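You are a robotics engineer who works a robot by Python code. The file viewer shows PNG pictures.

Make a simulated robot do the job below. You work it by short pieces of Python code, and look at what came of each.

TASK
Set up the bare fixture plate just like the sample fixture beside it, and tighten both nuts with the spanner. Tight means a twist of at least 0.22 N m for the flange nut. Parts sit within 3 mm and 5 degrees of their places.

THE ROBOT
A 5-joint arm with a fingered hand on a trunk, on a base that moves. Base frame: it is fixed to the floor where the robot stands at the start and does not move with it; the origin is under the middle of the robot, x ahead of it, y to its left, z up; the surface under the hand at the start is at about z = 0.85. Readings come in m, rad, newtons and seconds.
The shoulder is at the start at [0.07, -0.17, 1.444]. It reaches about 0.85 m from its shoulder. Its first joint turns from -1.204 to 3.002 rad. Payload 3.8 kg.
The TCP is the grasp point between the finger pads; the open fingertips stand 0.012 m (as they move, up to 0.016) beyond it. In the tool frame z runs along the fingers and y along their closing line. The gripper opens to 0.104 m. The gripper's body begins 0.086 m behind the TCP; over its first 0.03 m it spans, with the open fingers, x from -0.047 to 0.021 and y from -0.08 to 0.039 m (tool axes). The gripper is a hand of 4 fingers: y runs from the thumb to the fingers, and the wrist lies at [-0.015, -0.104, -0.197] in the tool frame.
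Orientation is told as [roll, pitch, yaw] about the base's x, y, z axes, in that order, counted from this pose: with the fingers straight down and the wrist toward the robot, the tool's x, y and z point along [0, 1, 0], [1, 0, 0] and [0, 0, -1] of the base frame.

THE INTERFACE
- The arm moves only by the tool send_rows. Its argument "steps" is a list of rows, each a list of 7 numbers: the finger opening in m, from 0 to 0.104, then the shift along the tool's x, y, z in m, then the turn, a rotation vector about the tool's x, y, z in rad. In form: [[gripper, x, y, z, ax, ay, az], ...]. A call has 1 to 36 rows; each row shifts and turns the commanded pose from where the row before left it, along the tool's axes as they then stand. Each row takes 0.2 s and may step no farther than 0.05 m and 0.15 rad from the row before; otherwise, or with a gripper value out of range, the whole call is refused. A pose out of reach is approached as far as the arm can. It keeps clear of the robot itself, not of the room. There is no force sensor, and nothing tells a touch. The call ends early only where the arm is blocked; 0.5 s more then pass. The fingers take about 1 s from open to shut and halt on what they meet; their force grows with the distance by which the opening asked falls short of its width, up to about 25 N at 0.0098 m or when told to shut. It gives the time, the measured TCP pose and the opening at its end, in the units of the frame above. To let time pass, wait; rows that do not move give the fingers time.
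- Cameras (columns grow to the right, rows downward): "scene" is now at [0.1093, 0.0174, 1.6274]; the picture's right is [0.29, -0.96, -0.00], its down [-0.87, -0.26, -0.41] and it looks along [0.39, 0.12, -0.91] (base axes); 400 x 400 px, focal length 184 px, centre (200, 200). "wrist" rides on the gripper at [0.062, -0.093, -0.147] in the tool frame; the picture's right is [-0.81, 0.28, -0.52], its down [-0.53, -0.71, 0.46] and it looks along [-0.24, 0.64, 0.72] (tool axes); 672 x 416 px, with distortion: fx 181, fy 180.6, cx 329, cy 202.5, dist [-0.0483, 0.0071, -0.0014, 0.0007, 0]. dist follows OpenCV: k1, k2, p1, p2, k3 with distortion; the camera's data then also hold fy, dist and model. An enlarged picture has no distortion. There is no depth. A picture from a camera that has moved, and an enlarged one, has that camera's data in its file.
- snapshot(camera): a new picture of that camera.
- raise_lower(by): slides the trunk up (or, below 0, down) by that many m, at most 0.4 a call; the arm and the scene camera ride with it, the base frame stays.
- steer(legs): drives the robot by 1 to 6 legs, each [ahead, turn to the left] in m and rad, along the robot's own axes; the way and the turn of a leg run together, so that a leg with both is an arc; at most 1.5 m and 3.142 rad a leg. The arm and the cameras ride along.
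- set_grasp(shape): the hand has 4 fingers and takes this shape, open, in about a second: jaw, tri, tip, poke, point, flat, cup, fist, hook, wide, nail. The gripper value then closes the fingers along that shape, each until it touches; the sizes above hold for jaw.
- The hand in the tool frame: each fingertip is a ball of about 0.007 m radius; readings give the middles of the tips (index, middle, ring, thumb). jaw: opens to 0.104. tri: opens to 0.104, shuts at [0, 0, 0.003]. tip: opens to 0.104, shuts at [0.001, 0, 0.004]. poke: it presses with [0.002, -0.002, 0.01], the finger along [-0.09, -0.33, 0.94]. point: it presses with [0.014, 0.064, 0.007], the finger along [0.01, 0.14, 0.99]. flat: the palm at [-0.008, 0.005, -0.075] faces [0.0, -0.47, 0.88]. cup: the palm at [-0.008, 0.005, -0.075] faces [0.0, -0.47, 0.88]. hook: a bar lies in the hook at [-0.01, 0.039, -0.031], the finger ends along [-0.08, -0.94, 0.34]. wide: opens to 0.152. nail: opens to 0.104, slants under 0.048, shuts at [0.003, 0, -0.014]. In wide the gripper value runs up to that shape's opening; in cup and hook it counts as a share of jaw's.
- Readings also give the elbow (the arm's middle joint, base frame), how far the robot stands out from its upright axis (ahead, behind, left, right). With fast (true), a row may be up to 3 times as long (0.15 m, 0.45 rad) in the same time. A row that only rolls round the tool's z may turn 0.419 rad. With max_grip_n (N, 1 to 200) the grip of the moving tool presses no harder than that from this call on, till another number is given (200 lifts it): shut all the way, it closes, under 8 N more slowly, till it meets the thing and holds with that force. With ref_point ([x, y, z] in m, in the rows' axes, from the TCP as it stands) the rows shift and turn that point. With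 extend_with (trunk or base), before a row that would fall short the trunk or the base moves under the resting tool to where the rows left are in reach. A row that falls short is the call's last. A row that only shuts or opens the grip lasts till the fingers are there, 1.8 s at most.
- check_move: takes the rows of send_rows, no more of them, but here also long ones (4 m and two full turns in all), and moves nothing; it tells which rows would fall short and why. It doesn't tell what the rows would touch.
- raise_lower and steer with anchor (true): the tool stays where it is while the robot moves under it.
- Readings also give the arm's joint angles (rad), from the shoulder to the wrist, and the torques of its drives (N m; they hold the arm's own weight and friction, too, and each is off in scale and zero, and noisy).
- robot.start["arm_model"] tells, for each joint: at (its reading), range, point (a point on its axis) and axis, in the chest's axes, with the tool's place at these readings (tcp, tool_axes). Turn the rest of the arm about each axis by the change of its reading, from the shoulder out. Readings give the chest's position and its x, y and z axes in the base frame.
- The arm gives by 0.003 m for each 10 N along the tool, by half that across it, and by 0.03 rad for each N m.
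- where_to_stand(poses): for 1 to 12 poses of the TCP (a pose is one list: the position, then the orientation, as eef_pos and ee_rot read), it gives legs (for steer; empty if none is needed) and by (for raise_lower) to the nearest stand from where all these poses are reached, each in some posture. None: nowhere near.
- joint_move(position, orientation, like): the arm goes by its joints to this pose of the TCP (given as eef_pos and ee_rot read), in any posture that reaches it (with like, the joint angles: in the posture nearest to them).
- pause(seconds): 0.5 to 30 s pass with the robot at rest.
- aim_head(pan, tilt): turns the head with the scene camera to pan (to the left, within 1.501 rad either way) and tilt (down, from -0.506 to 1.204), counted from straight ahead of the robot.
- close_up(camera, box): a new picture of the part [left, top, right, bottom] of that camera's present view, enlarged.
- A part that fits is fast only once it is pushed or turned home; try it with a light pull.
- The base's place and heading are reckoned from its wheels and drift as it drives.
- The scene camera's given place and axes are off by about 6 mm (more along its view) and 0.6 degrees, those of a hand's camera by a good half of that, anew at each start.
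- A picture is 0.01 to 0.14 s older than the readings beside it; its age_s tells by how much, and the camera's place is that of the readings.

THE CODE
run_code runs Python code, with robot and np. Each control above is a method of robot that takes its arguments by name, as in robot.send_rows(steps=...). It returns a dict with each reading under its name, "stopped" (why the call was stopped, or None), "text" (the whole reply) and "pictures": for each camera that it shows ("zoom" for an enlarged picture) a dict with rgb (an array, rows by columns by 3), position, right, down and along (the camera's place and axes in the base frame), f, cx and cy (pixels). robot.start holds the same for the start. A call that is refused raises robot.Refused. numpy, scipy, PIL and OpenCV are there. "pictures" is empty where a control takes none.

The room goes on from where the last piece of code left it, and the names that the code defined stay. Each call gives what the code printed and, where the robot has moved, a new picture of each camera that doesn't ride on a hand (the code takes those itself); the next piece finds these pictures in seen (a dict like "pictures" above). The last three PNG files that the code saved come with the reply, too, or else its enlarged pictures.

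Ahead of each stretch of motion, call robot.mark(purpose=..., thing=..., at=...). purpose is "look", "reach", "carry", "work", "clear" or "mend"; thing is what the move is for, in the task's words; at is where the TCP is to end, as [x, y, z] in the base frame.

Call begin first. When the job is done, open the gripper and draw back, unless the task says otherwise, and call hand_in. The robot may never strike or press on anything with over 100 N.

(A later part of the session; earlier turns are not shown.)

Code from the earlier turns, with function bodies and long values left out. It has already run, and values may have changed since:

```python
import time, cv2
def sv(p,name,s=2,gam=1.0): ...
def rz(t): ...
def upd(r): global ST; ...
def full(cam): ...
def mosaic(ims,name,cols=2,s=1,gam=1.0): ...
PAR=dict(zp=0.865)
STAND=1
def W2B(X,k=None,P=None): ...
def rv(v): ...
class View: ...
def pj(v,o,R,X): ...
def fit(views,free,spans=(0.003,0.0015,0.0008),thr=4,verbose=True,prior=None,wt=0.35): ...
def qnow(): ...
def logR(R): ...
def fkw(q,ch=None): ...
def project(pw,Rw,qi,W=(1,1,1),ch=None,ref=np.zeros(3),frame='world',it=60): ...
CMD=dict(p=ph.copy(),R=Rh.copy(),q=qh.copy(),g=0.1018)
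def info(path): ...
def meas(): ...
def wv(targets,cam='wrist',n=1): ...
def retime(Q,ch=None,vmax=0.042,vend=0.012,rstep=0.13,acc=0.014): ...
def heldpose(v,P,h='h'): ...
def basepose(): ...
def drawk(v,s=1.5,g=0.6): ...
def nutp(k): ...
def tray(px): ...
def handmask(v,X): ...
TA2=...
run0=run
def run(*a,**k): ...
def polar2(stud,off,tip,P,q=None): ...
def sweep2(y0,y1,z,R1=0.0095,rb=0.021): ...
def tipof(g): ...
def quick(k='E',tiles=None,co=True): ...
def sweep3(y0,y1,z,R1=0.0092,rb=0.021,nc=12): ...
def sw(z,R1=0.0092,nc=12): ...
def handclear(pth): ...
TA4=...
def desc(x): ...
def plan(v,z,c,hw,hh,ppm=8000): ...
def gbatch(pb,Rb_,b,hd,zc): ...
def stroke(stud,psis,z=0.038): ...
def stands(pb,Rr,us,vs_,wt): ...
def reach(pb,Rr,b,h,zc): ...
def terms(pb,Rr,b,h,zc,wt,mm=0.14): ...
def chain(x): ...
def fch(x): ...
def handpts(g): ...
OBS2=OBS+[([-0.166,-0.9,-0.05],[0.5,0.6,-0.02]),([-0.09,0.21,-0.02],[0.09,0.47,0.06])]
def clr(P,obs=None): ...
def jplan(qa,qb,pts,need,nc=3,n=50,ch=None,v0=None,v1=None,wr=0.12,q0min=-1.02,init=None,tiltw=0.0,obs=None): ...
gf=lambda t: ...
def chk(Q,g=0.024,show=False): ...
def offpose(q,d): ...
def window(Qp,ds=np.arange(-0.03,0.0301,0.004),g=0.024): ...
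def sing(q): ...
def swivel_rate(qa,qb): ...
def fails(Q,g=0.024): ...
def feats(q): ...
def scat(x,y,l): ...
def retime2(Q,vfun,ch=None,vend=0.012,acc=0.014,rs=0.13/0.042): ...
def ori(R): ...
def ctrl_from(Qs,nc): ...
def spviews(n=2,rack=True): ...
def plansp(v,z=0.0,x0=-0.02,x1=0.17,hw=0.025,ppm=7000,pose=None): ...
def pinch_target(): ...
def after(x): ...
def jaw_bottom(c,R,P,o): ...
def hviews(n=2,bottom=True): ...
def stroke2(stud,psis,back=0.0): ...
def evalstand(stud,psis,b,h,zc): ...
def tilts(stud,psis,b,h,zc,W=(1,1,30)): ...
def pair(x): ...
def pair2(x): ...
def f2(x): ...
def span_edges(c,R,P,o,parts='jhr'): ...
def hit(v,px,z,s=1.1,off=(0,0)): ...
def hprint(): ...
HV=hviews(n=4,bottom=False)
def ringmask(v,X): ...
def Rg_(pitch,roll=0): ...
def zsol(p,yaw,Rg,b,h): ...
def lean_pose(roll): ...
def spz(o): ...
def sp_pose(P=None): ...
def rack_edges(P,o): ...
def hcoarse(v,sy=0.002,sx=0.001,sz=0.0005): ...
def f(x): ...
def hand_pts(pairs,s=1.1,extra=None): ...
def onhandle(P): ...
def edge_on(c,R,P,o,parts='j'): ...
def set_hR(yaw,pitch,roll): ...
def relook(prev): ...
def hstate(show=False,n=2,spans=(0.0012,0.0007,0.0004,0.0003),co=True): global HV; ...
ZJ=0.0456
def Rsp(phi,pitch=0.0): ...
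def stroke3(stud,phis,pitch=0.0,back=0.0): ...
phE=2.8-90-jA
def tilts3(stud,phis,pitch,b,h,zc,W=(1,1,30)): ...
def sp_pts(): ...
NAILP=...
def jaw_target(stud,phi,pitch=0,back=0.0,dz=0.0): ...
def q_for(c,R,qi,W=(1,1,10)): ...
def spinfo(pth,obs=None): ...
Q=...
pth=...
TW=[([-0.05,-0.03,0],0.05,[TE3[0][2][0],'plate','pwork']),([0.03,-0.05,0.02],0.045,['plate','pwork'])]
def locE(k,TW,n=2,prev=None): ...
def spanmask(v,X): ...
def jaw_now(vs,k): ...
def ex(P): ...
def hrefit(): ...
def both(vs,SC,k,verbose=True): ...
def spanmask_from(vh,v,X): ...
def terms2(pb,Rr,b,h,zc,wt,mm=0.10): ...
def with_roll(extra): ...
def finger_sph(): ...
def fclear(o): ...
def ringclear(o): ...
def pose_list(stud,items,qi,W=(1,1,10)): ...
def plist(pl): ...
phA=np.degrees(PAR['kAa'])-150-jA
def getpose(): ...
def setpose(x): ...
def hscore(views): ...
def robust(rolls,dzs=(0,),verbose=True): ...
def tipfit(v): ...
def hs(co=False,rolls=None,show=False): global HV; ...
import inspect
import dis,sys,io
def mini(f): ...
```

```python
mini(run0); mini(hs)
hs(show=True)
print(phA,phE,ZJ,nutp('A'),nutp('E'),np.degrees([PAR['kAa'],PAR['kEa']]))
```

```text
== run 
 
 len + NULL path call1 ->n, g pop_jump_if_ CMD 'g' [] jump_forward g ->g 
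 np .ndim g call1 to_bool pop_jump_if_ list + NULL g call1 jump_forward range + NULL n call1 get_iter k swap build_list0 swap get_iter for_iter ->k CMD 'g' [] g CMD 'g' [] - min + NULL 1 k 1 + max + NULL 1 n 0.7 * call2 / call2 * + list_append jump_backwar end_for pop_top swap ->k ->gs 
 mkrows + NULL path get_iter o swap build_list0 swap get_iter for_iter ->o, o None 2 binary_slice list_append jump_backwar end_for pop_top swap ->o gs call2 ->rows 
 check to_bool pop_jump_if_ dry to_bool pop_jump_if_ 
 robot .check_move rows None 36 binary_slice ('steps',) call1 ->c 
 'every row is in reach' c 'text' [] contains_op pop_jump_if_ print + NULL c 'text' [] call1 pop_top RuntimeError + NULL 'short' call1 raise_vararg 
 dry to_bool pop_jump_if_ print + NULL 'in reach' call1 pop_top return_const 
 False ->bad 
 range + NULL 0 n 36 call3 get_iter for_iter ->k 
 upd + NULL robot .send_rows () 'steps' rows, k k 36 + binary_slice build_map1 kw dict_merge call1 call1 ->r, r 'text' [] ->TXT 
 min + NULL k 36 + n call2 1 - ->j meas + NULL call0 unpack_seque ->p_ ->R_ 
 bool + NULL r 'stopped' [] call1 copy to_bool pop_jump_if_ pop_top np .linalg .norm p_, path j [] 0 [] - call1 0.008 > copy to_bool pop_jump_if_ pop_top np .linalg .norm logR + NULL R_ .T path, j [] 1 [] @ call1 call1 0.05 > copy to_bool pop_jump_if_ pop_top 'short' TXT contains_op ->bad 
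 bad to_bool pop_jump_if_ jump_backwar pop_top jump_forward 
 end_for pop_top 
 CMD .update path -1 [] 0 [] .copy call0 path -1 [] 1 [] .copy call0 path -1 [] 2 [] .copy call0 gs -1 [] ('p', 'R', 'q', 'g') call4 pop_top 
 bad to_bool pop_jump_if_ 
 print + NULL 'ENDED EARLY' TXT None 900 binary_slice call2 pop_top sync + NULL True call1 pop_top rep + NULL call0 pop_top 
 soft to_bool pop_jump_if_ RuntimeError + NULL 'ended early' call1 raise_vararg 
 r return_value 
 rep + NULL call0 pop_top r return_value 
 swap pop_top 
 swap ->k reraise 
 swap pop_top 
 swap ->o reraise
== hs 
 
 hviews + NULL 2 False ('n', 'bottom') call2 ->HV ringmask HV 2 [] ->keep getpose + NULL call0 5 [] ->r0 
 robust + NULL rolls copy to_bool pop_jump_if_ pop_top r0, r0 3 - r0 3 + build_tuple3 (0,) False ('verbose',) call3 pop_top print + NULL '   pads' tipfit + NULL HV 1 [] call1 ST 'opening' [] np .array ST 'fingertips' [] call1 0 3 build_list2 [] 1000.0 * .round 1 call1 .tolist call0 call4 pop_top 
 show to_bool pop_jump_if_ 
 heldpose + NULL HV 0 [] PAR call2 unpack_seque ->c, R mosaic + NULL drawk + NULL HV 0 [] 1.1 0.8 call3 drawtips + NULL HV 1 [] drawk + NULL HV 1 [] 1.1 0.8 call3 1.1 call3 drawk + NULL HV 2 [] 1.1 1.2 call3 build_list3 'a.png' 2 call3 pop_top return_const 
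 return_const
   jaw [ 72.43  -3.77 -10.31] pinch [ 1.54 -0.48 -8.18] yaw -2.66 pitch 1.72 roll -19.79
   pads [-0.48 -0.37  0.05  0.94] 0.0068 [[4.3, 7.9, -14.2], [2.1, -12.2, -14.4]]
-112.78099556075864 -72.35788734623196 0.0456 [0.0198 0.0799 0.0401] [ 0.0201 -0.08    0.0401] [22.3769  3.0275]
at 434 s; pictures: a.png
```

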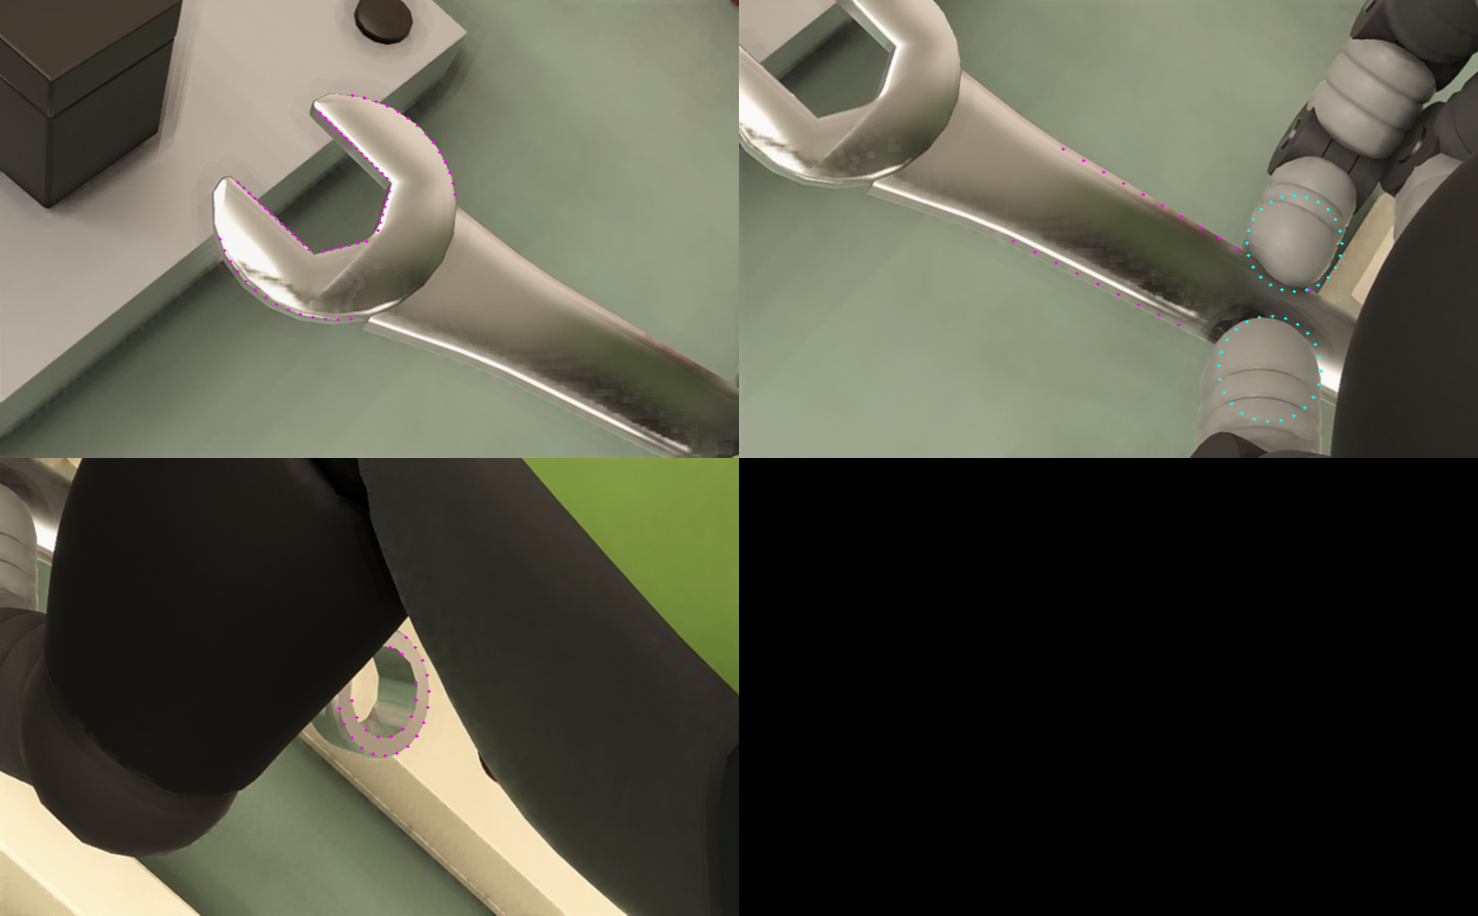

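```python
qi=np.array([-0.14,0.44,1.68,-1.59,1.51])
plA=pose_list('A3',[(phA,3.5,0.028,0.001),(phA,3.5,0.014,0.0005),(phA,3.5,0,0),(phA-10,3.5,0,0),(phA-20,3.5,0,0),(phA-30,3.5,0,0),(phA-40,3.5,0,0)],qi)
plist(plA)
spinfo(plA)
print(basepose() if callable(basepose) else None)
sv(full('scene'),'s.png',2)
```

```text
jaw [ 2.6 57.9 48.1] phi -113.3 pitch 4.9 roll 6.9 finger 18.1 (4) ball 6.9 [-0.11  0.43  1.64 -1.63  1.5 ]
jaw [11.1 69.  46.8] phi -113.3 pitch 5.0 roll 6.5 finger 10.9 (8) ball 7.3 [-0.06  0.43  1.59 -1.62  1.48]
jaw [19.7 80.1 45.5] phi -113.2 pitch 5.0 roll 6.0 finger 3.4 (7) ball 14.9 [-0.01  0.42  1.54 -1.61  1.46]
jaw [19.7 80.  45.5] phi -123.1 pitch 4.0 roll 5.5 finger 12.8 (9) ball 17.1 [ 0.01  0.39  1.53 -1.68  1.62]
jaw [19.7 80.  45.5] phi -133.1 pitch 3.2 roll 5.2 finger 12.6 (4) ball 35.9 [ 0.03  0.36  1.51 -1.73  1.78]
jaw [19.7 80.  45.5] phi -143.0 pitch 2.4 roll 5.1 finger 11.6 (4) ball 60.5 [ 0.06  0.33  1.49 -1.78  1.94]
jaw [19.7 80.  45.5] phi -153.0 pitch 1.4 roll 5.3 finger 10.5 (4) ball 86.3 [ 0.09  0.3   1.46 -1.82  2.11]
tcp [-28.  -9.  46.] jaw [ 2.6 57.9 48.1] phi -113.3 pitch 4.9 roll 6.9 clr 6 12 [-0.11  0.43  1.64 -1.63  1.5 ]
tcp [-19.   2.  45.] jaw [11.1 69.  46.8] phi -113.3 pitch 5.0 roll 6.5 clr 3 7 [-0.06  0.43  1.59 -1.62  1.48]
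tcp [-11.  13.  44.] jaw [19.7 80.1 45.5] phi -113.2 pitch 5.0 roll 6.0 clr 9 6 [-0.01  0.42  1.54 -1.61  1.46]
tcp [-22.  20.  43.] jaw [19.7 80.  45.5] phi -123.1 pitch 4.0 roll 5.5 clr 9 8 [ 0.01  0.39  1.53 -1.68  1.62]
tcp [-31.  28.  42.] jaw [19.7 80.  45.5] phi -133.1 pitch 3.2 roll 5.2 clr 9 12 [ 0.03  0.36  1.51 -1.73  1.78]
tcp [-40.  37.  41.] jaw [19.7 80.  45.5] phi -143.0 pitch 2.4 roll 5.1 clr 9 11 [ 0.06  0.33  1.49 -1.78  1.94]
tcp [-46.  48.  39.] jaw [19.7 80.  45.5] phi -153.0 pitch 1.4 roll 5.3 clr 8 10 [ 0.09  0.3   1.46 -1.82  2.11]
(array([-0.523 , -0.1207,  0.61  ]), np.float64(60.45946367756573))
at 434 s; pictures: s.png
```

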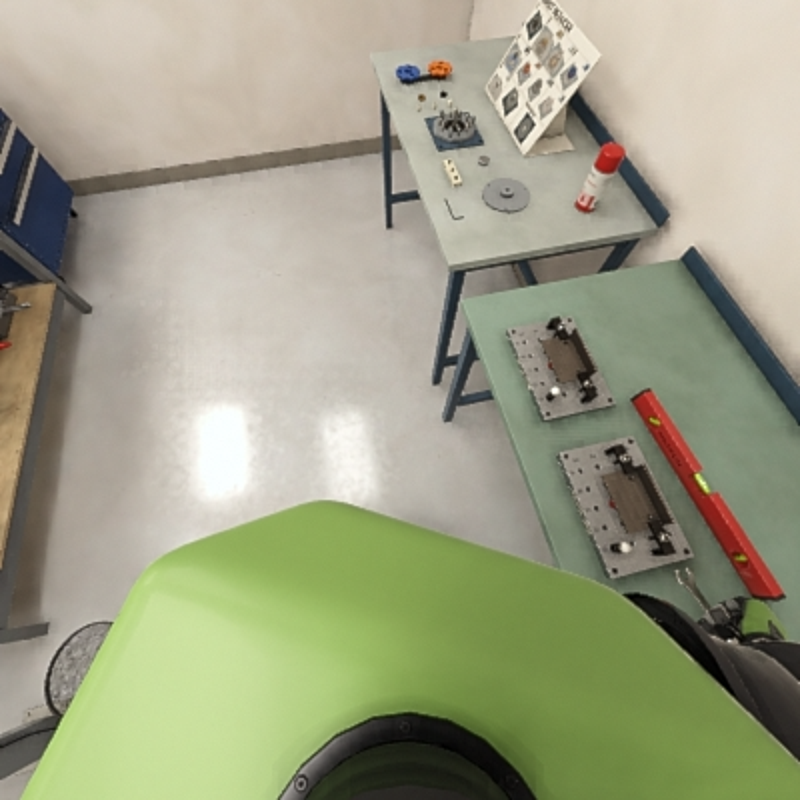

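```python
for pit in (2.5,1.5,0.5):
    print(pit); plist(pose_list('A3',[(phA,pit,0.028,0.001),(phA,pit,0.014,0.0005),(phA,pit,0.007,0.0005),(phA,pit,0,0),(phA-5,pit,0,0)],qi))
qa=CMD['q'].copy()
pre=pose_list('A3',[(phA,3.5,0.032,0.004)],qi)[0]; qb=pre[2]
plist([pre])
PTS=np.vstack([sp_pts(),NAILP])
need=lambda t: np.interp(t,[0,0.12,0.3,0.75,0.92,1],[0.008,0.012,0.016,0.016,0.008,0.005])
# init: lifted straight line
Qs=[];q=qa
pa,Ra=fkw(qa);pb_,Rb_=fkw(qb)
for t in np.linspace(0,1,30):
    p=pa+(pb_-pa)*t+np.array([0,0,0.028*np.sin(np.pi*t)]); R=rv(*(logR(Rb_@Ra.T)*t))@Ra
    q=project(p,R,q); Qs.append(q)
Qs[0]=qa;Qs[-1]=qb
Q,s=jplan(qa,qb,lambda t:PTS,need,nc=3,init=ctrl_from(Qs,3),tiltw=0.05)
pth=retime(Q,0.016) 
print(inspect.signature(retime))
info(pth); spinfo(pth)
print(fails([o[2] for o in pth],0.0))
```

```text
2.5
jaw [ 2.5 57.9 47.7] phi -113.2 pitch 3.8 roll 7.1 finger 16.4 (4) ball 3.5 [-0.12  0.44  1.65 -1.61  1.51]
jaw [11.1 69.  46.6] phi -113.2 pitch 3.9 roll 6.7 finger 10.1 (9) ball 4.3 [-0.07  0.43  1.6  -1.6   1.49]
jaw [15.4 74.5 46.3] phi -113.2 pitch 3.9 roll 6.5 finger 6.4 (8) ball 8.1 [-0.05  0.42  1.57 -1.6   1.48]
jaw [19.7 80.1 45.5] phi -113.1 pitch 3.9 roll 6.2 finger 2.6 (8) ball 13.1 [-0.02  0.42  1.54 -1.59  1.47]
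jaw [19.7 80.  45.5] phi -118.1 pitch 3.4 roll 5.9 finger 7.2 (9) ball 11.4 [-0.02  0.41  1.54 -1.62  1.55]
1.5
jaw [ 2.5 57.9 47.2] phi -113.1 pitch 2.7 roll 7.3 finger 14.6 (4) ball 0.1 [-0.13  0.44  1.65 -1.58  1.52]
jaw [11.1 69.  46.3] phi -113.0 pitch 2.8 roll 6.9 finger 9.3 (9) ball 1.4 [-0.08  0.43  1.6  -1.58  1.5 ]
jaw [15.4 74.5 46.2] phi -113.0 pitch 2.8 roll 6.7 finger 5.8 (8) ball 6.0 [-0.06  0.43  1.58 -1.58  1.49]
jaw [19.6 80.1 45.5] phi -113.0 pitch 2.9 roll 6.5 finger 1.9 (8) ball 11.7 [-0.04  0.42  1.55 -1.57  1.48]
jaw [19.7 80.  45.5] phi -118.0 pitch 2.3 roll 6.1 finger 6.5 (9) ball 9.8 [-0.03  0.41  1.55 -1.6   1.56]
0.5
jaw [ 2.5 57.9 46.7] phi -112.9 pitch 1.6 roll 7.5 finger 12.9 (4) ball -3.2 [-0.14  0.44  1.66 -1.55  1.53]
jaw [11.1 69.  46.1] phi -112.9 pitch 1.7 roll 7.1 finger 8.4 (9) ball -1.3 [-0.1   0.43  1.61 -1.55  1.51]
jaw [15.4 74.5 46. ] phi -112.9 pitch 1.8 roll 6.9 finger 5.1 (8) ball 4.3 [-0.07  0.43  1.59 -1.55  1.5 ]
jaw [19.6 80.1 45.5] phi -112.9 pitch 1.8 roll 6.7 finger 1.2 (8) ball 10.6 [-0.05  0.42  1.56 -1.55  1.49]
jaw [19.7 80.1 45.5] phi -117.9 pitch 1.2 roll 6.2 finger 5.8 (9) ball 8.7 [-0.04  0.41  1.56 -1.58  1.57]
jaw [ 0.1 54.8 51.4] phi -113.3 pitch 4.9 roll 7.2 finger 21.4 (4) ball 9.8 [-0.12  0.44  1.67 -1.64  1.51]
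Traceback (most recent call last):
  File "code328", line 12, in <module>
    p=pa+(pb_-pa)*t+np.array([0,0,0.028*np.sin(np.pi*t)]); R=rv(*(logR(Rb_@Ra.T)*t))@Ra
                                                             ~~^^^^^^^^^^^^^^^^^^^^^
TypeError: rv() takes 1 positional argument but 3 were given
at 434 s; pictures: none, as the robot has not moved
```

```python
Qs=[];q=qa
for t in np.linspace(0,1,30):
    p=pa+(pb_-pa)*t+np.array([0,0,0.028*np.sin(np.pi*t)]); R=rv(logR(Rb_@Ra.T)*t)@Ra
    q=project(p,R,q); Qs.append(q)
Qs[0]=qa;Qs[-1]=qb
Q,s=jplan(qa,qb,lambda t:PTS,need,nc=3,init=ctrl_from(Qs,3),tiltw=0.05)
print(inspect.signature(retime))
pth=retime(Q,vmax=0.016) 
info(pth); spinfo(pth)
print(fails([o[2] for o in pth],0.0))
```

```text
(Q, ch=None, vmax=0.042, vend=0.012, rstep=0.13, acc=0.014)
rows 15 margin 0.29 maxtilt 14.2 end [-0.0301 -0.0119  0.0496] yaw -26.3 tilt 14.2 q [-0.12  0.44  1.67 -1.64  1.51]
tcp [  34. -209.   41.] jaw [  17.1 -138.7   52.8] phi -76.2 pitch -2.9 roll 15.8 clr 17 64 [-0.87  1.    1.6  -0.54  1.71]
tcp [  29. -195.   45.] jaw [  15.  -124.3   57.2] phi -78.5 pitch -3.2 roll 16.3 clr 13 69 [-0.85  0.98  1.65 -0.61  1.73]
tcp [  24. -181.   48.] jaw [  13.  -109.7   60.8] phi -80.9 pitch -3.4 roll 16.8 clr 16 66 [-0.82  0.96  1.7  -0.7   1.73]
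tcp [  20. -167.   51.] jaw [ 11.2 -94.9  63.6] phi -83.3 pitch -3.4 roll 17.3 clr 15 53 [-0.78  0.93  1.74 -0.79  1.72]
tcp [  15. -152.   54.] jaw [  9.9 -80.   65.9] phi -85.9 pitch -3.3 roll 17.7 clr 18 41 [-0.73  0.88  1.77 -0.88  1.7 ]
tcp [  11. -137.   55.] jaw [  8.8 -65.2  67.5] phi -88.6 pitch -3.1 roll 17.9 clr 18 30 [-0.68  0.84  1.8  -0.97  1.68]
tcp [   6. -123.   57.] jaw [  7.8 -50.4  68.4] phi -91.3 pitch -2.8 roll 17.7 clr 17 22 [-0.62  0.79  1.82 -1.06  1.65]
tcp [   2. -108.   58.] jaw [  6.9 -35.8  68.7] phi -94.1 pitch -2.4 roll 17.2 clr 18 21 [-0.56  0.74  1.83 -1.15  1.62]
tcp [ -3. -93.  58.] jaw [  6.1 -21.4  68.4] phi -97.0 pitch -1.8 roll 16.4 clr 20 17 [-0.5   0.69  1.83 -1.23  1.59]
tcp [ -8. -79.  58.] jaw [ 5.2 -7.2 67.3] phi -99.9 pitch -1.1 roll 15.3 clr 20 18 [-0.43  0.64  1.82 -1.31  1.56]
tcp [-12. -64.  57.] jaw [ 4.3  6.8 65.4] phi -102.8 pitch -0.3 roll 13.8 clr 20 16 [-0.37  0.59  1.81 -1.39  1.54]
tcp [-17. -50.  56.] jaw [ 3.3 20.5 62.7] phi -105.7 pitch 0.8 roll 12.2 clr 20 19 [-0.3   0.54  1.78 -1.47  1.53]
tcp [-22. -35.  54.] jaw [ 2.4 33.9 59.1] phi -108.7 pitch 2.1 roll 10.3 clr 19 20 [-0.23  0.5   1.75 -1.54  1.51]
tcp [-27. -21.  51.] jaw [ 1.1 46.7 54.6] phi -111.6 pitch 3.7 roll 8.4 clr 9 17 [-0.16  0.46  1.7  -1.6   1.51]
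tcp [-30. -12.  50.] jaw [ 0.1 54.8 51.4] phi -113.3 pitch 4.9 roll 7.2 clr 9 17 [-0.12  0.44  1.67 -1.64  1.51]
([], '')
at 434 s; pictures: scene
```

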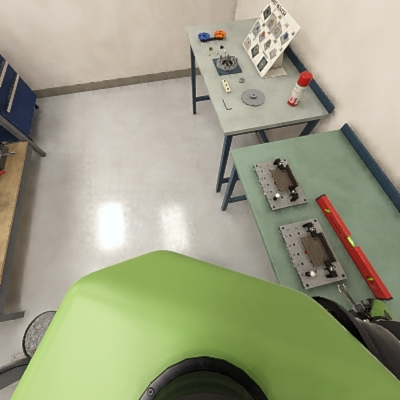

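```python
pth=retime(Q,vmax=0.015,vend=0.005,acc=0.003)
info(pth); f_=fails([o[2] for o in pth],0.0); print(f_)
if not f_[0]:
    robot.mark(purpose='carry',thing='spanner to the first flange nut',at=[float(x) for x in pth[-1][0]])
    run(pth,0.0)
    hs(show=True)
    spinfo([[*meas(),qnow()]])
```

```text
rows 21 margin 0.28 maxtilt 14.2 end [-0.0301 -0.0119  0.0496] yaw -26.3 tilt 14.2 q [-0.12  0.44  1.67 -1.64  1.51]
([], '')
t 438.1 bench mm [-29.2 -12.5  49.5] err mm [ 0.9 -0.6 -0.1] rot err [ 2. -2.  3.] yaw -26.1 tilt 14.1 open 0.0059 chest z 1.4775 tq [4.38, 6.54, 4.14, -0.14, 0.08]
   jaw [71.85 -4.01 -8.74] pinch [ 0.97 -0.17 -7.45] yaw -3.10 pitch 1.04 roll -18.48
   pads [-0.13  0.06 -0.38  0.76] 0.0059 [[2.6, 9.4, -12.9], [2.1, -12.2, -14.4]]
tcp [-29. -13.  49.] jaw [-0.  53.8 50. ] phi -112.6 pitch 5.3 roll 5.9 clr 9 16 [-0.12  0.44  1.66 -1.64  1.51]
at 438 s; pictures: scene, a.png
```

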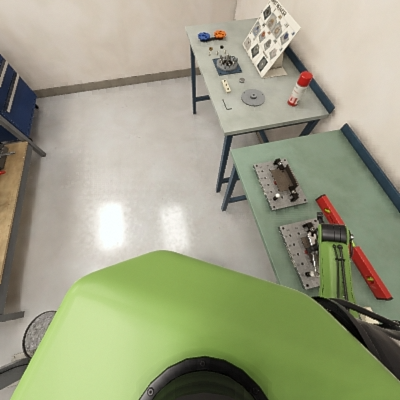

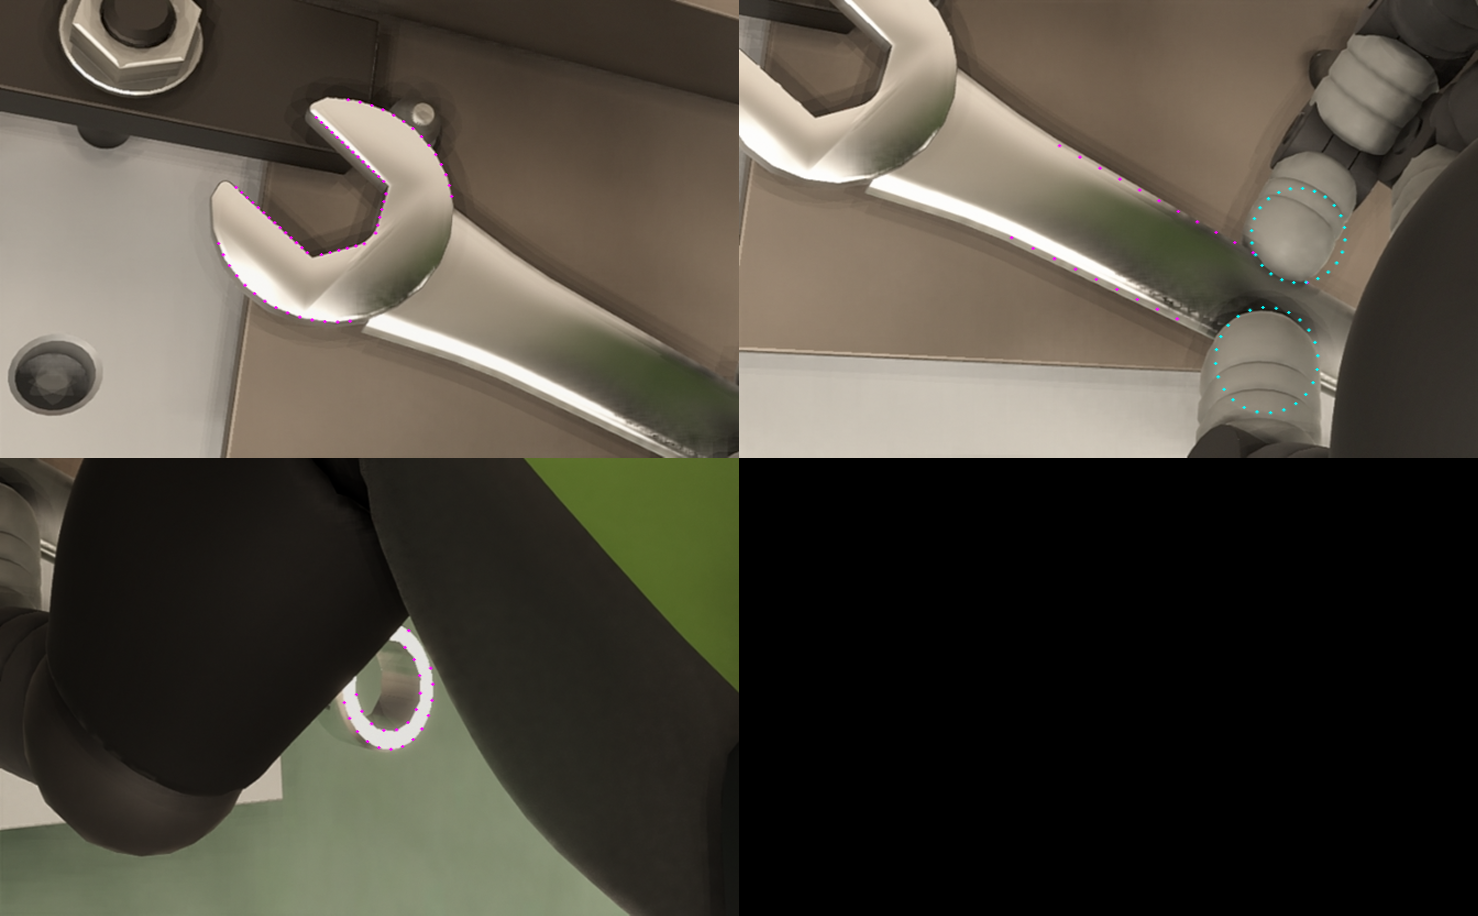

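```python
TWA=[([-0.05,0.06,0],0.045,TA4[0][2]),([0.03,0.11,0.0],0.05,['plate',TA4[0][2][0],'clampA']),TA4[1]]
vs,loc=locE('A',TWA)
fit(vs,{**loc,'kAa':.05},(0.0005,0.0003,0.0002),prior={j:0 for j in loc},thr=2.5)
jaw_now(vs,'A')
mosaic([drawk(v,1.1,0.8) for v in vs],'a.png',2)
sv(full('wrist'),'w.png',2)
```

```text
views [(122, 0.55), (97, 1.29), (18, 0.46), (82, 0.63)]
kAa=391.79(13.08)
jaw from nut: back 32.64 side -1.19 z 49.77 | phi -112.51 nut 22.45 nut-jaw -0.20 pitch 5.3 roll 5.9 | vision-reading [-0.9  0.8 -0.3]
at 438 s; pictures: a.png, w.png
```

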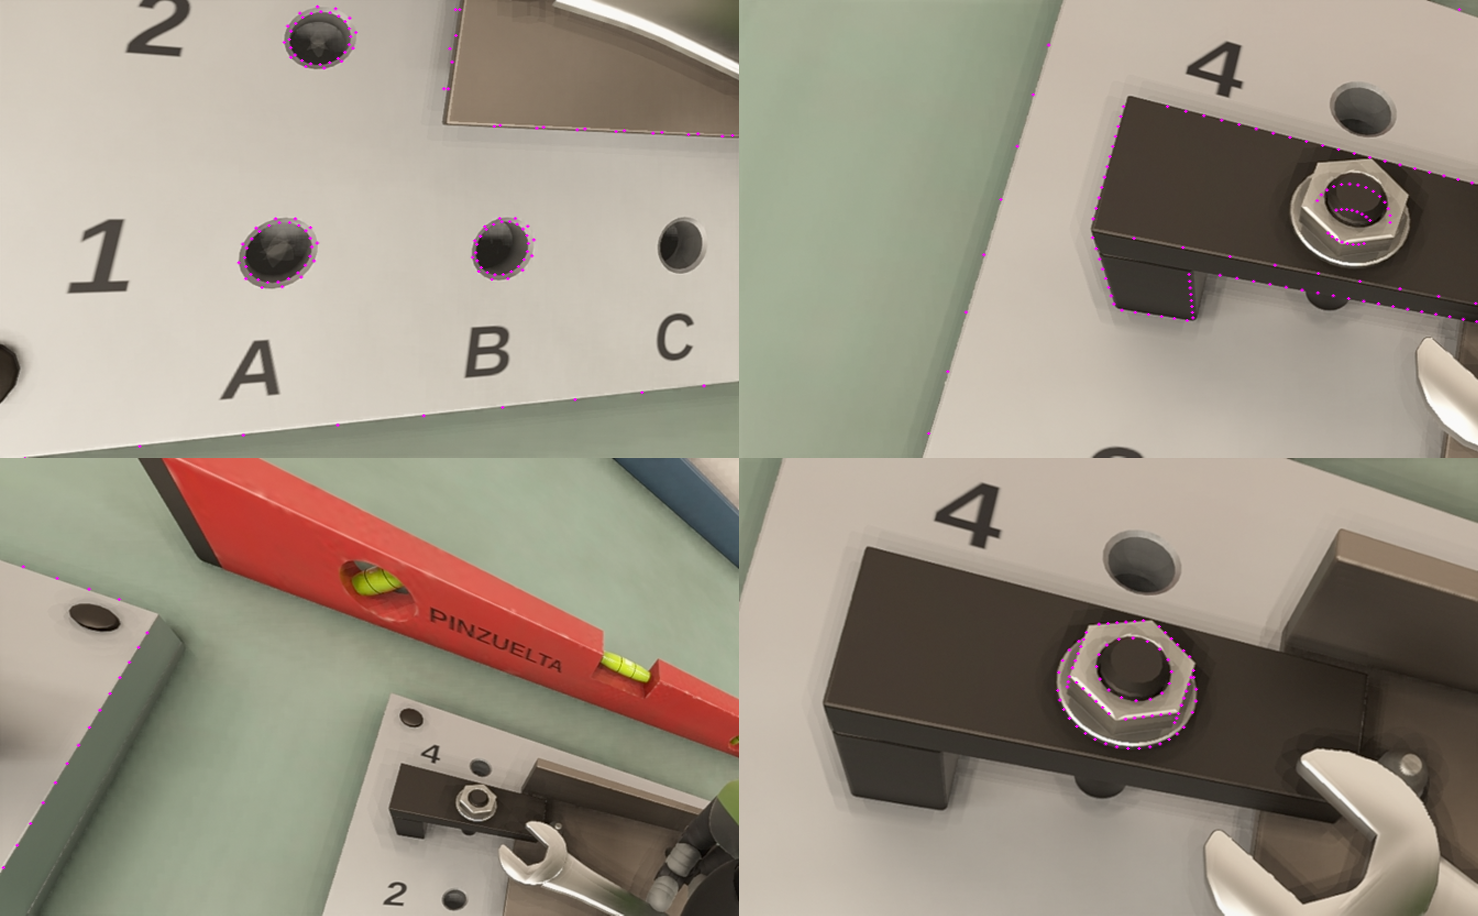

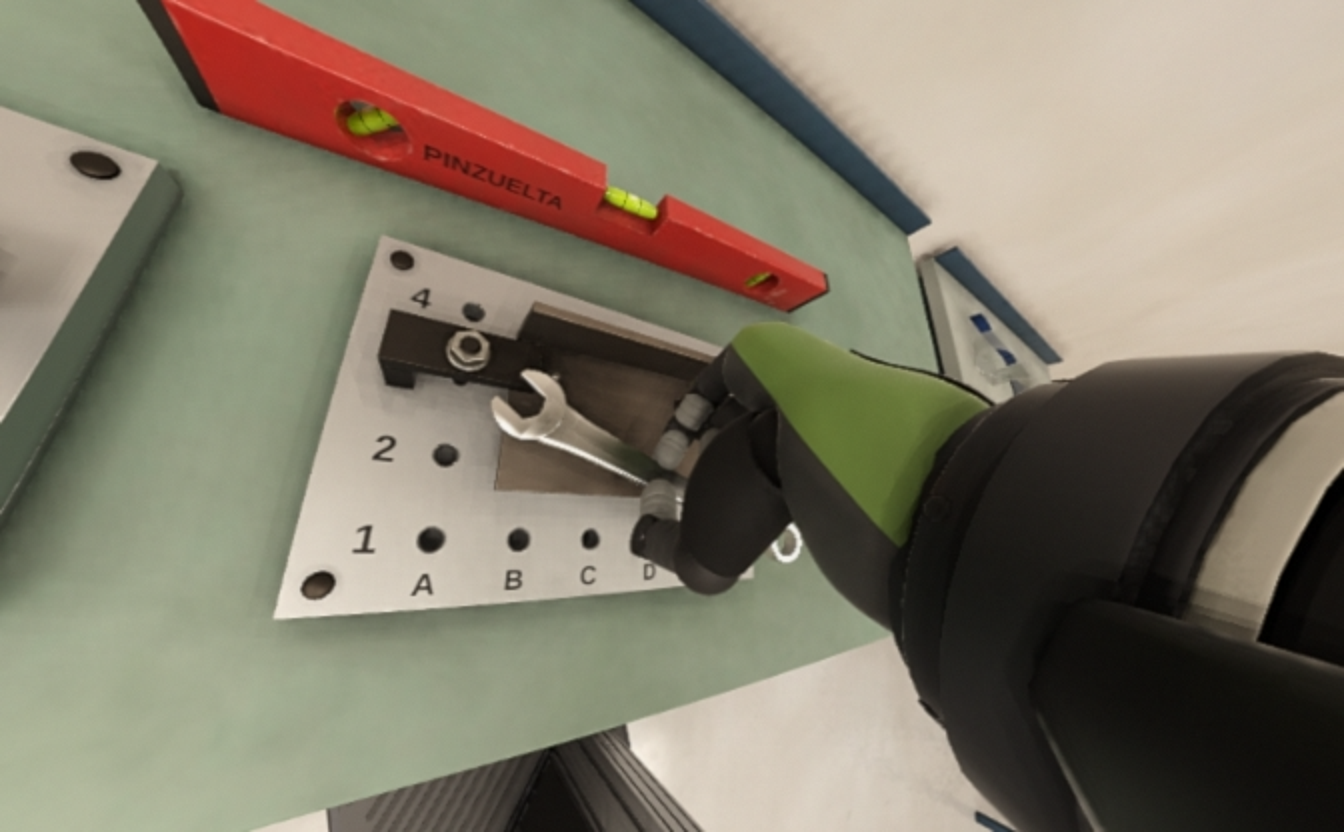

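```python
def locN(k,T):
    n_=nutp(k)
    vs=wv(T+[(n_+[0,0,0.003],0.016,['nut'+k])],n=2)
    for v in vs[:-1]:
        v.keep=lambda v,X: handmask(v,X)&spanmask(v,X)
    vs[-1].keep=lambda v,X: handmask(v,X)&spanmask(v,X)
    pz=vs[0].pose; loc={f'n{pz}_{j}':0.003 for j in range(6)}
    fit(vs[:-1],loc,(0.002,0.001,0.0005),prior={j:0 for j in loc},thr=2.5,verbose=False)
    fit(vs,{**loc,'k'+k+'a':.05},(0.0005,0.0003,0.0002),prior={j:0 for j in loc},thr=2.5)
    return vs,loc
mini(spanmask); mini(handmask)
TWA=[([-0.05,0.06,0],0.045,TA4[0][2]),([0.03,0.11,0.0],0.05,['plate',TA4[0][2][0]]),TA4[1]]
vs,loc=locN('A',TWA); cv,Rv=jaw_now(vs,'A')
cc,Rc_=spz([CMD['p'],CMD['R']])
print((cv-cc)*1e3, np.degrees(logR(Rv@Rc_.T)))
```

```text
== spanmask 
 
 heldpose + NULL v PAR call2 unpack_seque ->c, R v .camb PAR call1 unpack_seque ->o, _ R .T o, c - @ ->oc, X c - R @ ->Xc np .ones len + NULL X call1 bool call2 ->ok rz + NULL PAR 'jA' [] call1 ->Rj 
 PAR 'jT' [] 0 PAR 'jT' [] unary_negati build_tuple3 get_iter for_iter ->z 
 z, oc 2 [] - Xc None None build_slice2 2 build_tuple2 [] oc 2 [] - / ->t, oc t None None build_slice2 None build_tuple2 [] Xc, oc - * + ->H, H Rj @ ->Hj 
 np .hypot H None None build_slice2 0 build_tuple2 [] PAR 'jC' [] - H None None build_slice2 1 build_tuple2 [] call2 PAR 'jR' [] 0.0007 + < np .abs Hj None None build_slice2 1 build_tuple2 [] call1 PAR 'jW' [] 0.0005 - < Hj None None build_slice2 0 build_tuple2 [] PAR 'jD' [] 0.0005 - np .abs Hj None None build_slice2 1 build_tuple2 [] call1 0.577 * - < & unary_invert & ->head 
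 ok, head H None None build_slice2 0 build_tuple2 [] 0.012 > H None None build_slice2 0 build_tuple2 [] 0.163 < & np .abs H None None build_slice2 1 build_tuple2 [] call1 0.0105 < & | t 1.0 < & unary_invert &= ->ok jump_backwar 
 end_for pop_top 
 ok return_value
== handmask 
 v .cam 'wrist' bool(==) pop_jump_if_ palmmask + NULL v, X call2 v .st .get 'shape' call1 'nail' bool(==) pop_jump_if_ v .st 'opening' [] 0.05 bool(<) pop_jump_if_ nailmask + NULL v, X call2 & return_value hm0 + NULL v, X call2 & return_value np .ones len + NULL X call1 bool call2 return_value
views [(122, 0.52), (9, 1.84), (17, 0.3), (81, 0.37)]
kAa=393.52(12.57)
jaw from nut: back 32.71 side -1.23 z 49.98 | phi -112.59 nut 22.55 nut-jaw -0.02 pitch 5.3 roll 6.1 | vision-reading [-1.1  0.8 -0.1]
[-0.3198  0.3548 -0.14  ] [ 0.0394 -0.3539  0.1806]
at 438 s; pictures: 2975_zoom.png, 2976_zoom.png, 2977_zoom.png
```

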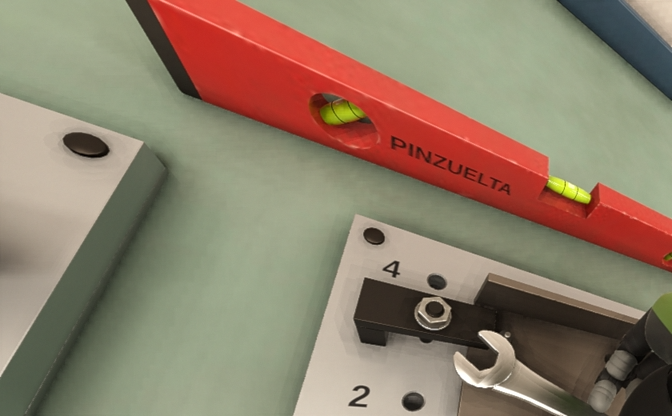

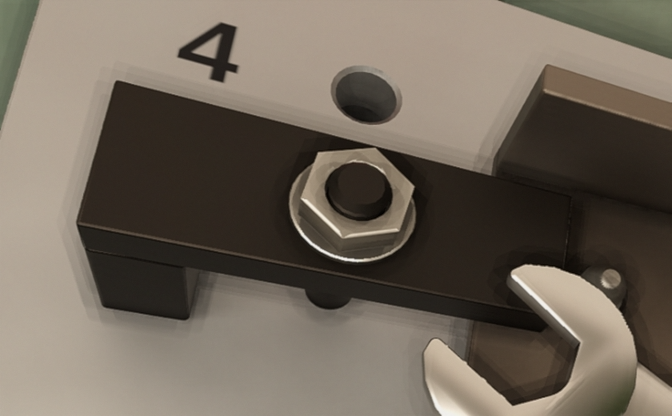

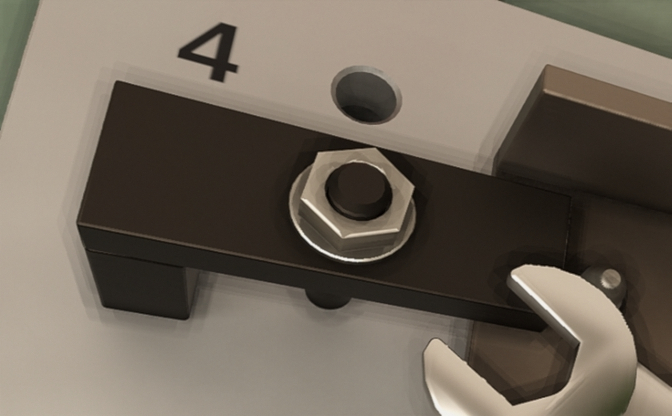

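```python
def jgoal(k,phi,pitch,back,side,z,qi,off=np.zeros(3),Roff=np.eye(3),W=(1,1,10)):
    n_=nutp(k); a=np.radians(phi)+PAR['jA']
    c=np.array([n_[0],n_[1],z])+rz(a)@np.array([back,side,0])-off
    ph,pt=phi,pitch
    for _ in range(6):
        q=q_for(c,Roff.T@Rsp(ph,pt),qi,W); qi=q
        o=[*fkw(q),q]; _,R=spz(o); R=Roff@R
        ph+=phi-np.degrees(np.arctan2(R[1,0],R[0,0])); pt+=0.8*(pitch-np.degrees(np.arcsin(R[2,0])))
    return o
def offs(vs):
    cv,Rv=heldpose(vs[0],PAR); cc,Rc=spz([CMD['p'],CMD['R']]); return cv-cc,Rv@Rc.T
def qline(qs,n,ease=True):
    # smooth joint path through knots qs (first = present), n rows
    from scipy.interpolate import PchipInterpolator
    qs=np.array(qs); P=np.array([W2B(fkw(q)[0]) for q in qs]); d=np.r_[0,np.cumsum(np.linalg.norm(np.diff(P,axis=0),axis=1)+1e-6)]; d/=d[-1]
    f=PchipInterpolator(d,qs); t=np.linspace(0,1,n+1)[1:]
    if ease: t=0.5*t+0.5*(3*t*t-2*t**3)
    return [[*fkw(q),q] for q in f(t)]
off,Roff=offs(vs)
phn=lambda k,near: (lambda x: x+60*round((near-x)/60))(np.degrees(PAR['k'+k+'a']-PAR['jA'])-90)
phA=phn('A',-113); print(phA)
g1=jgoal('A',phA,5.0,0.025,0,0.0478,CMD['q'],off,Roff); g2=jgoal('A',phA,4.8,0.018,0,0.0468,g1[2],off,Roff)
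pth=qline([CMD['q'],g1[2],g2[2]],5); plist(pth)
g3=jgoal('A',phA,4.5,0.009,0,0.0465,g2[2],off,Roff);g4=jgoal('A',phA,4.0,0.0,0,0.0462,g2[2],off,Roff); plist([g3,g4])
f_=fails([o[2] for o in pth],0.0); print(f_)
if not f_[0]:
    run(pth,0.0); hs()
    vs,loc=locN('A',TWA); jaw_now(vs,'A')
    mosaic([drawk(vs[-1],1.1,0.8),drawk(HV[0],1.1,0.8)],'a.png',2)
```

```text
-112.61066445756316
jaw [ 0.9 55.8 49.3] phi -112.8 pitch 5.4 roll 5.8 finger 19.3 (4) ball 9.1 [-0.12  0.44  1.66 -1.64  1.51]
jaw [ 3.2 58.1 48.4] phi -112.8 pitch 5.2 roll 5.7 finger 17.4 (9) ball 8.0 [-0.11  0.44  1.64 -1.63  1.5 ]
jaw [ 5.6 60.8 47.6] phi -112.8 pitch 5.1 roll 5.7 finger 14.9 (9) ball 7.1 [-0.1   0.44  1.63 -1.62  1.5 ]
jaw [ 7.7 63.5 47.1] phi -112.8 pitch 5.0 roll 5.6 finger 12.9 (9) ball 6.5 [-0.09  0.43  1.62 -1.62  1.49]
jaw [ 9.  65.4 46.8] phi -112.8 pitch 5.0 roll 5.5 finger 11.7 (9) ball 6.4 [-0.08  0.43  1.61 -1.62  1.49]
jaw [14.5 72.5 46.5] phi -112.8 pitch 4.7 roll 5.3 finger 6.9 (8) ball 8.9 [-0.05  0.43  1.58 -1.61  1.48]
jaw [20.  79.7 46.3] phi -112.8 pitch 4.2 roll 5.1 finger 2.3 (7) ball 14.1 [-0.03  0.42  1.55 -1.59  1.48]
([], '')
t 439.5 bench mm [-20.5  -0.4  45.4] err mm [-0.1  0.4 -0.5] rot err [ 1. -1. -1.] yaw -26.3 tilt 14.2 open 0.0059 chest z 1.4775 tq [4.85, 7.42, 4.55, -0.13, 0.04]
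   jaw [71.86 -4.04 -8.83] pinch [ 0.98 -0.22 -7.49] yaw -3.08 pitch 1.08 roll -18.25
   pads [-1.36  0.22 -0.48  0.74] 0.0059 [[2.6, 9.4, -12.9], [2.1, -12.2, -14.4]]
views [(113, 0.5), (10, 1.67), (15, 0.61), (80, 0.46)]
kAa=389.82(12.49)
jaw from nut: back 17.63 side 0.29 z 46.96 | phi -112.91 nut 22.34 nut-jaw 0.09 pitch 4.8 roll 5.5 | vision-reading [ 0.2 -0.   0.3]
at 440 s; pictures: scene, a.png
```

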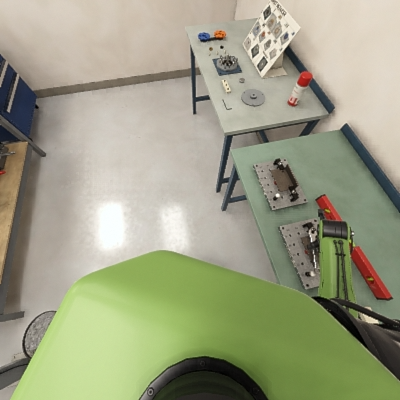

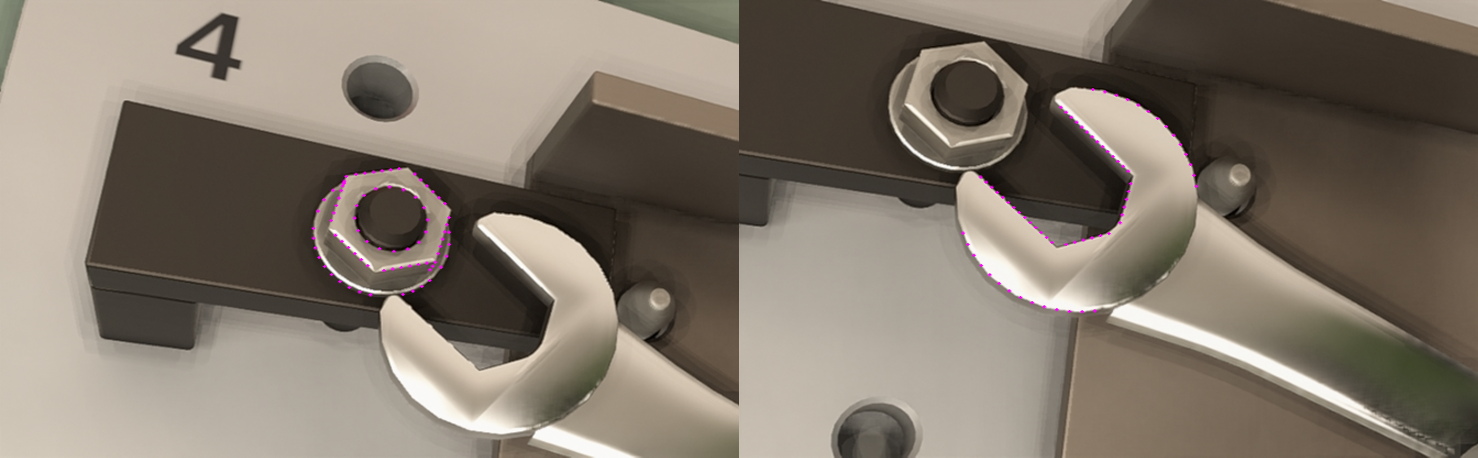

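```python
print({k:round(PAR[k]*1e3,2) for k in ['jC','jR','jD','jW','jT']})
v=vs[-1]; print([a for a in dir(v) if not a.startswith('_')])
mini(View.proj) if hasattr(View,'proj') else None
mini(drawk)
```

```text
{'jC': 1.61, 'jR': 14.79, 'jD': 7.84, 'jW': 6.75, 'jT': 2.7}
['R', 'cam', 'camb', 'camw', 'dec', 'img', 'keep', 'm', 'o', 'objs', 'p', 'pb', 'pose', 'st', 'stand', 'toolb', 'tp']
== drawk 
 
 255 np .clip np .asarray v .p 'rgb' [] np .float32 call2 0 255 call3 255 / g ** * ->a 
 np .ascontiguousarray np .clip cv2 .resize a None s, s cv2 .INTER_CUBIC ('fx', 'fy', 'interpolation') call5 0 255 call3 .astype np .uint8 call1 call1 ->im 
 v .camb PAR call1 unpack_seque ->o, R edges + NULL v PAR o call3 unpack_seque ->X pop_top ->_ getattr + NULL v 'keep' None call3 to_bool pop_jump_if_ v .keep v, X call2 jump_forward np .ones len + NULL X call1 bool call2 ->ok 
 zip + NULL pj + NULL v, o R, X call4 ok call2 get_iter for_iter unpack_seque ->u, k 
 np .abs u call1 .max call0 3000 bool(<) pop_jump_if_ jump_backwar k to_bool pop_jump_if_ jump_backwar cv2 .circle im int + NULL u 0 [] s * 0.5 - 16 * call1 int + NULL u 1 [] s * 0.5 - 16 * call1 build_tuple2 16 (255, 0, 255) -1 cv2 .LINE_AA 4 call7 pop_top jump_backwar 
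 end_for pop_top 
 im return_value
at 440 s; pictures: none, as the robot has not moved
```

```python
def rect(v,c,R,half=0.024,n=600,g=0.8):
    o,Rc=v.camb(PAR); s=np.linspace(-half,half,n); X,Y=np.meshgrid(s,-s)
    P=c+np.c_[X.ravel(),Y.ravel(),0*X.ravel()]@R.T
    u=pj(v,o,Rc,P)
    a=(255*(np.clip(np.asarray(v.p['rgb'],np.float32),0,255)/255)**g).astype(np.uint8)
    im=cv2.remap(a,(u[:,0]-0.5).reshape(n,n).astype(np.float32),(u[:,1]-0.5).reshape(n,n).astype(np.float32),cv2.INTER_CUBIC)
    return np.ascontiguousarray(im)
def rview(vs,k,half=0.026,n=700,cx=0.006):
    v=vs[-1]; n_=nutp(k); c,R=heldpose(v,PAR); a=np.arctan2(R[1,0],R[0,0])+PAR['jA']; Rj=rz(a)
    c0=np.array([n_[0],n_[1],0.048])+Rj@[cx,0,0]
    im1=rect(v,c0,Rj,half,n)
    # jaw top plane, shown in the same xy frame
    nz=R[:,2]; top=c+nz*PAR['jT']
    ex=Rj[:,0]-np.array([0,0,(Rj[:,0]@nz)/nz[2]]); ey=Rj[:,1]-np.array([0,0,(Rj[:,1]@nz)/nz[2]])
    c1=c0.copy(); c1[2]=top[2]-((c0-top)[:2]@nz[:2])/nz[2]
    im2=rect(v,c1,np.c_[ex,ey,nz],half,n)
    for im in(im1,im2):
        for y in(-0.0065,0.0065):
            r=int((half-y)/(2*half)*(n-1)+.5); im[r,::3]=(0,255,255)
        x=int((half-cx)/(2*half)*(n-1)+.5); im[::3,x]=(0,255,255)
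    mosaic([im1,im2],'r.png',2)
rview(vs,'A')
```

```text
at 440 s; pictures: r.png
```

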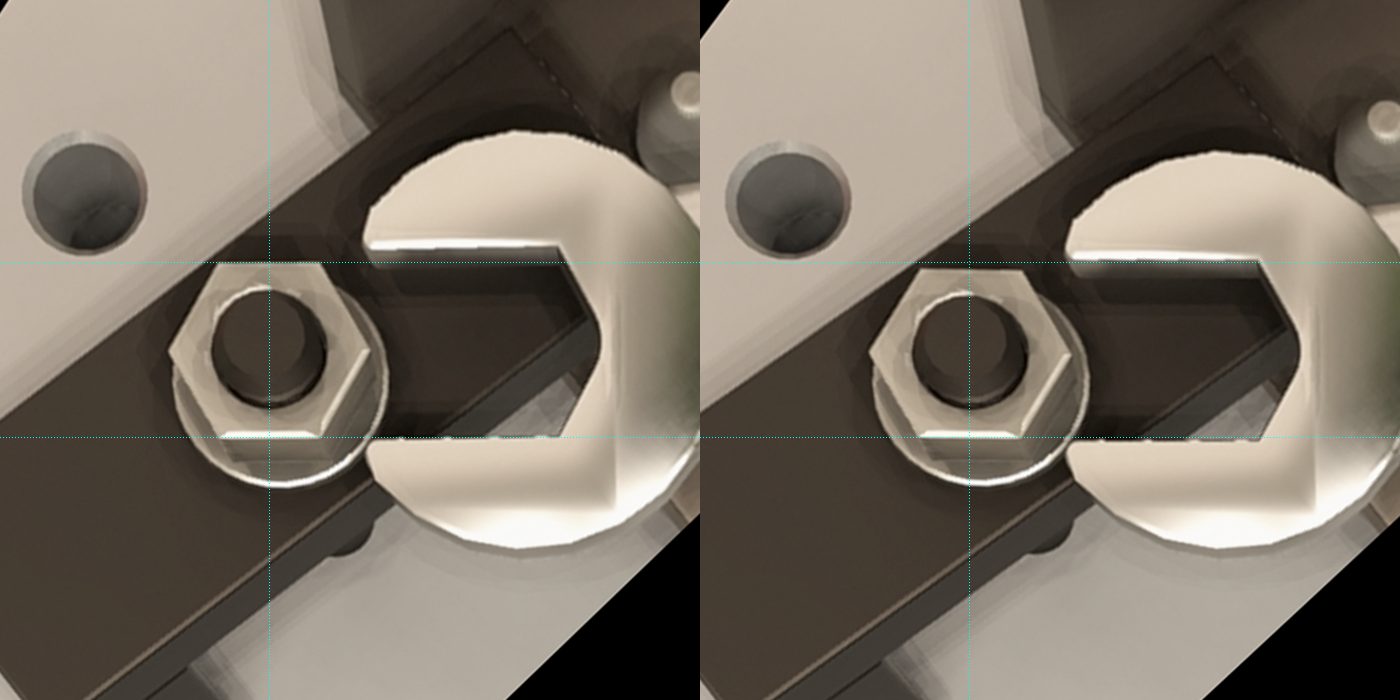

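```python
off,Roff=offs(vs); print(off*1e3)
phA=phn('A',-113)
g3=jgoal('A',phA,4.5,0.009,0.0001,0.0466,CMD['q'],off,Roff);g4=jgoal('A',phA,4.2,0.0007,0.0001,0.0463,g3[2],off,Roff)
pth=qline([CMD['q'],g3[2],g4[2]],7); plist(pth)
f_=fails([o[2] for o in pth],0.0); print(f_)
L0=dict(ST)
if not f_[0]:
    robot.mark(purpose='carry',thing='spanner onto the first flange nut',at=[float(x) for x in pth[-1][0]])
    run(pth,0.0); hs()
    vs,loc=locN('A',TWA); jaw_now(vs,'A')
    mosaic([drawk(vs[-1],1.1,0.8),drawk(HV[1],1.1,0.8)],'a.png',2); rview(vs,'A')
```

```text
[0.2214 0.1844 0.0506]
jaw [ 9.9 67.  46.8] phi -112.8 pitch 4.9 roll 5.2 finger 10.8 (8) ball 6.6 [-0.07  0.43  1.6  -1.61  1.49]
jaw [11.3 69.  46.7] phi -112.7 pitch 4.8 roll 5.1 finger 9.5 (8) ball 7.1 [-0.06  0.43  1.6  -1.61  1.49]
jaw [13.  71.3 46.5] phi -112.7 pitch 4.7 roll 5.1 finger 7.9 (8) ball 8.0 [-0.06  0.43  1.59 -1.61  1.48]
jaw [14.8 73.7 46.4] phi -112.7 pitch 4.6 roll 5.0 finger 6.3 (8) ball 9.3 [-0.05  0.43  1.58 -1.6   1.48]
jaw [16.6 76.  46.3] phi -112.7 pitch 4.5 roll 4.9 finger 4.8 (8) ball 10.9 [-0.04  0.43  1.57 -1.6   1.48]
jaw [18.1 77.9 46.2] phi -112.7 pitch 4.4 roll 4.9 finger 3.6 (8) ball 12.5 [-0.03  0.42  1.56 -1.6   1.48]
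jaw [19.1 79.2 46.2] phi -112.7 pitch 4.3 roll 4.8 finger 2.9 (8) ball 13.7 [-0.03  0.42  1.55 -1.6   1.47]
([], '')
t 441.4 bench mm [-9.7 12.8 45.5] err mm [ 0.6 -0.2  1.1] rot err [ 0. -2. -5.] yaw -26.4 tilt 14.4 open 0.0029 chest z 1.4784 tq [5.15, 6.98, 3.86, 0.14, 0.07]
   jaw [72.46 -3.37 -6.43] pinch [ 1.54 -0.21 -6.01] yaw -2.55 pitch 0.34 roll -12.74
   pads [-0.43 -0.57 -1.18  0.28] 0.0029 [[4.6, 4.9, -15.5], [3.2, -7.9, -17.8]]
views [(114, 0.52), (18, 1.06), (24, 0.54), (61, 0.31)]
kAa=373.05(14.96)
jaw from nut: back -0.07 side 0.30 z 44.00 | phi -113.41 nut 21.37 nut-jaw -0.37 pitch 5.2 roll -0.3 | vision-reading [-0.3  0.7 -0.7]
at 441 s; pictures: scene, a.png, r.png
```

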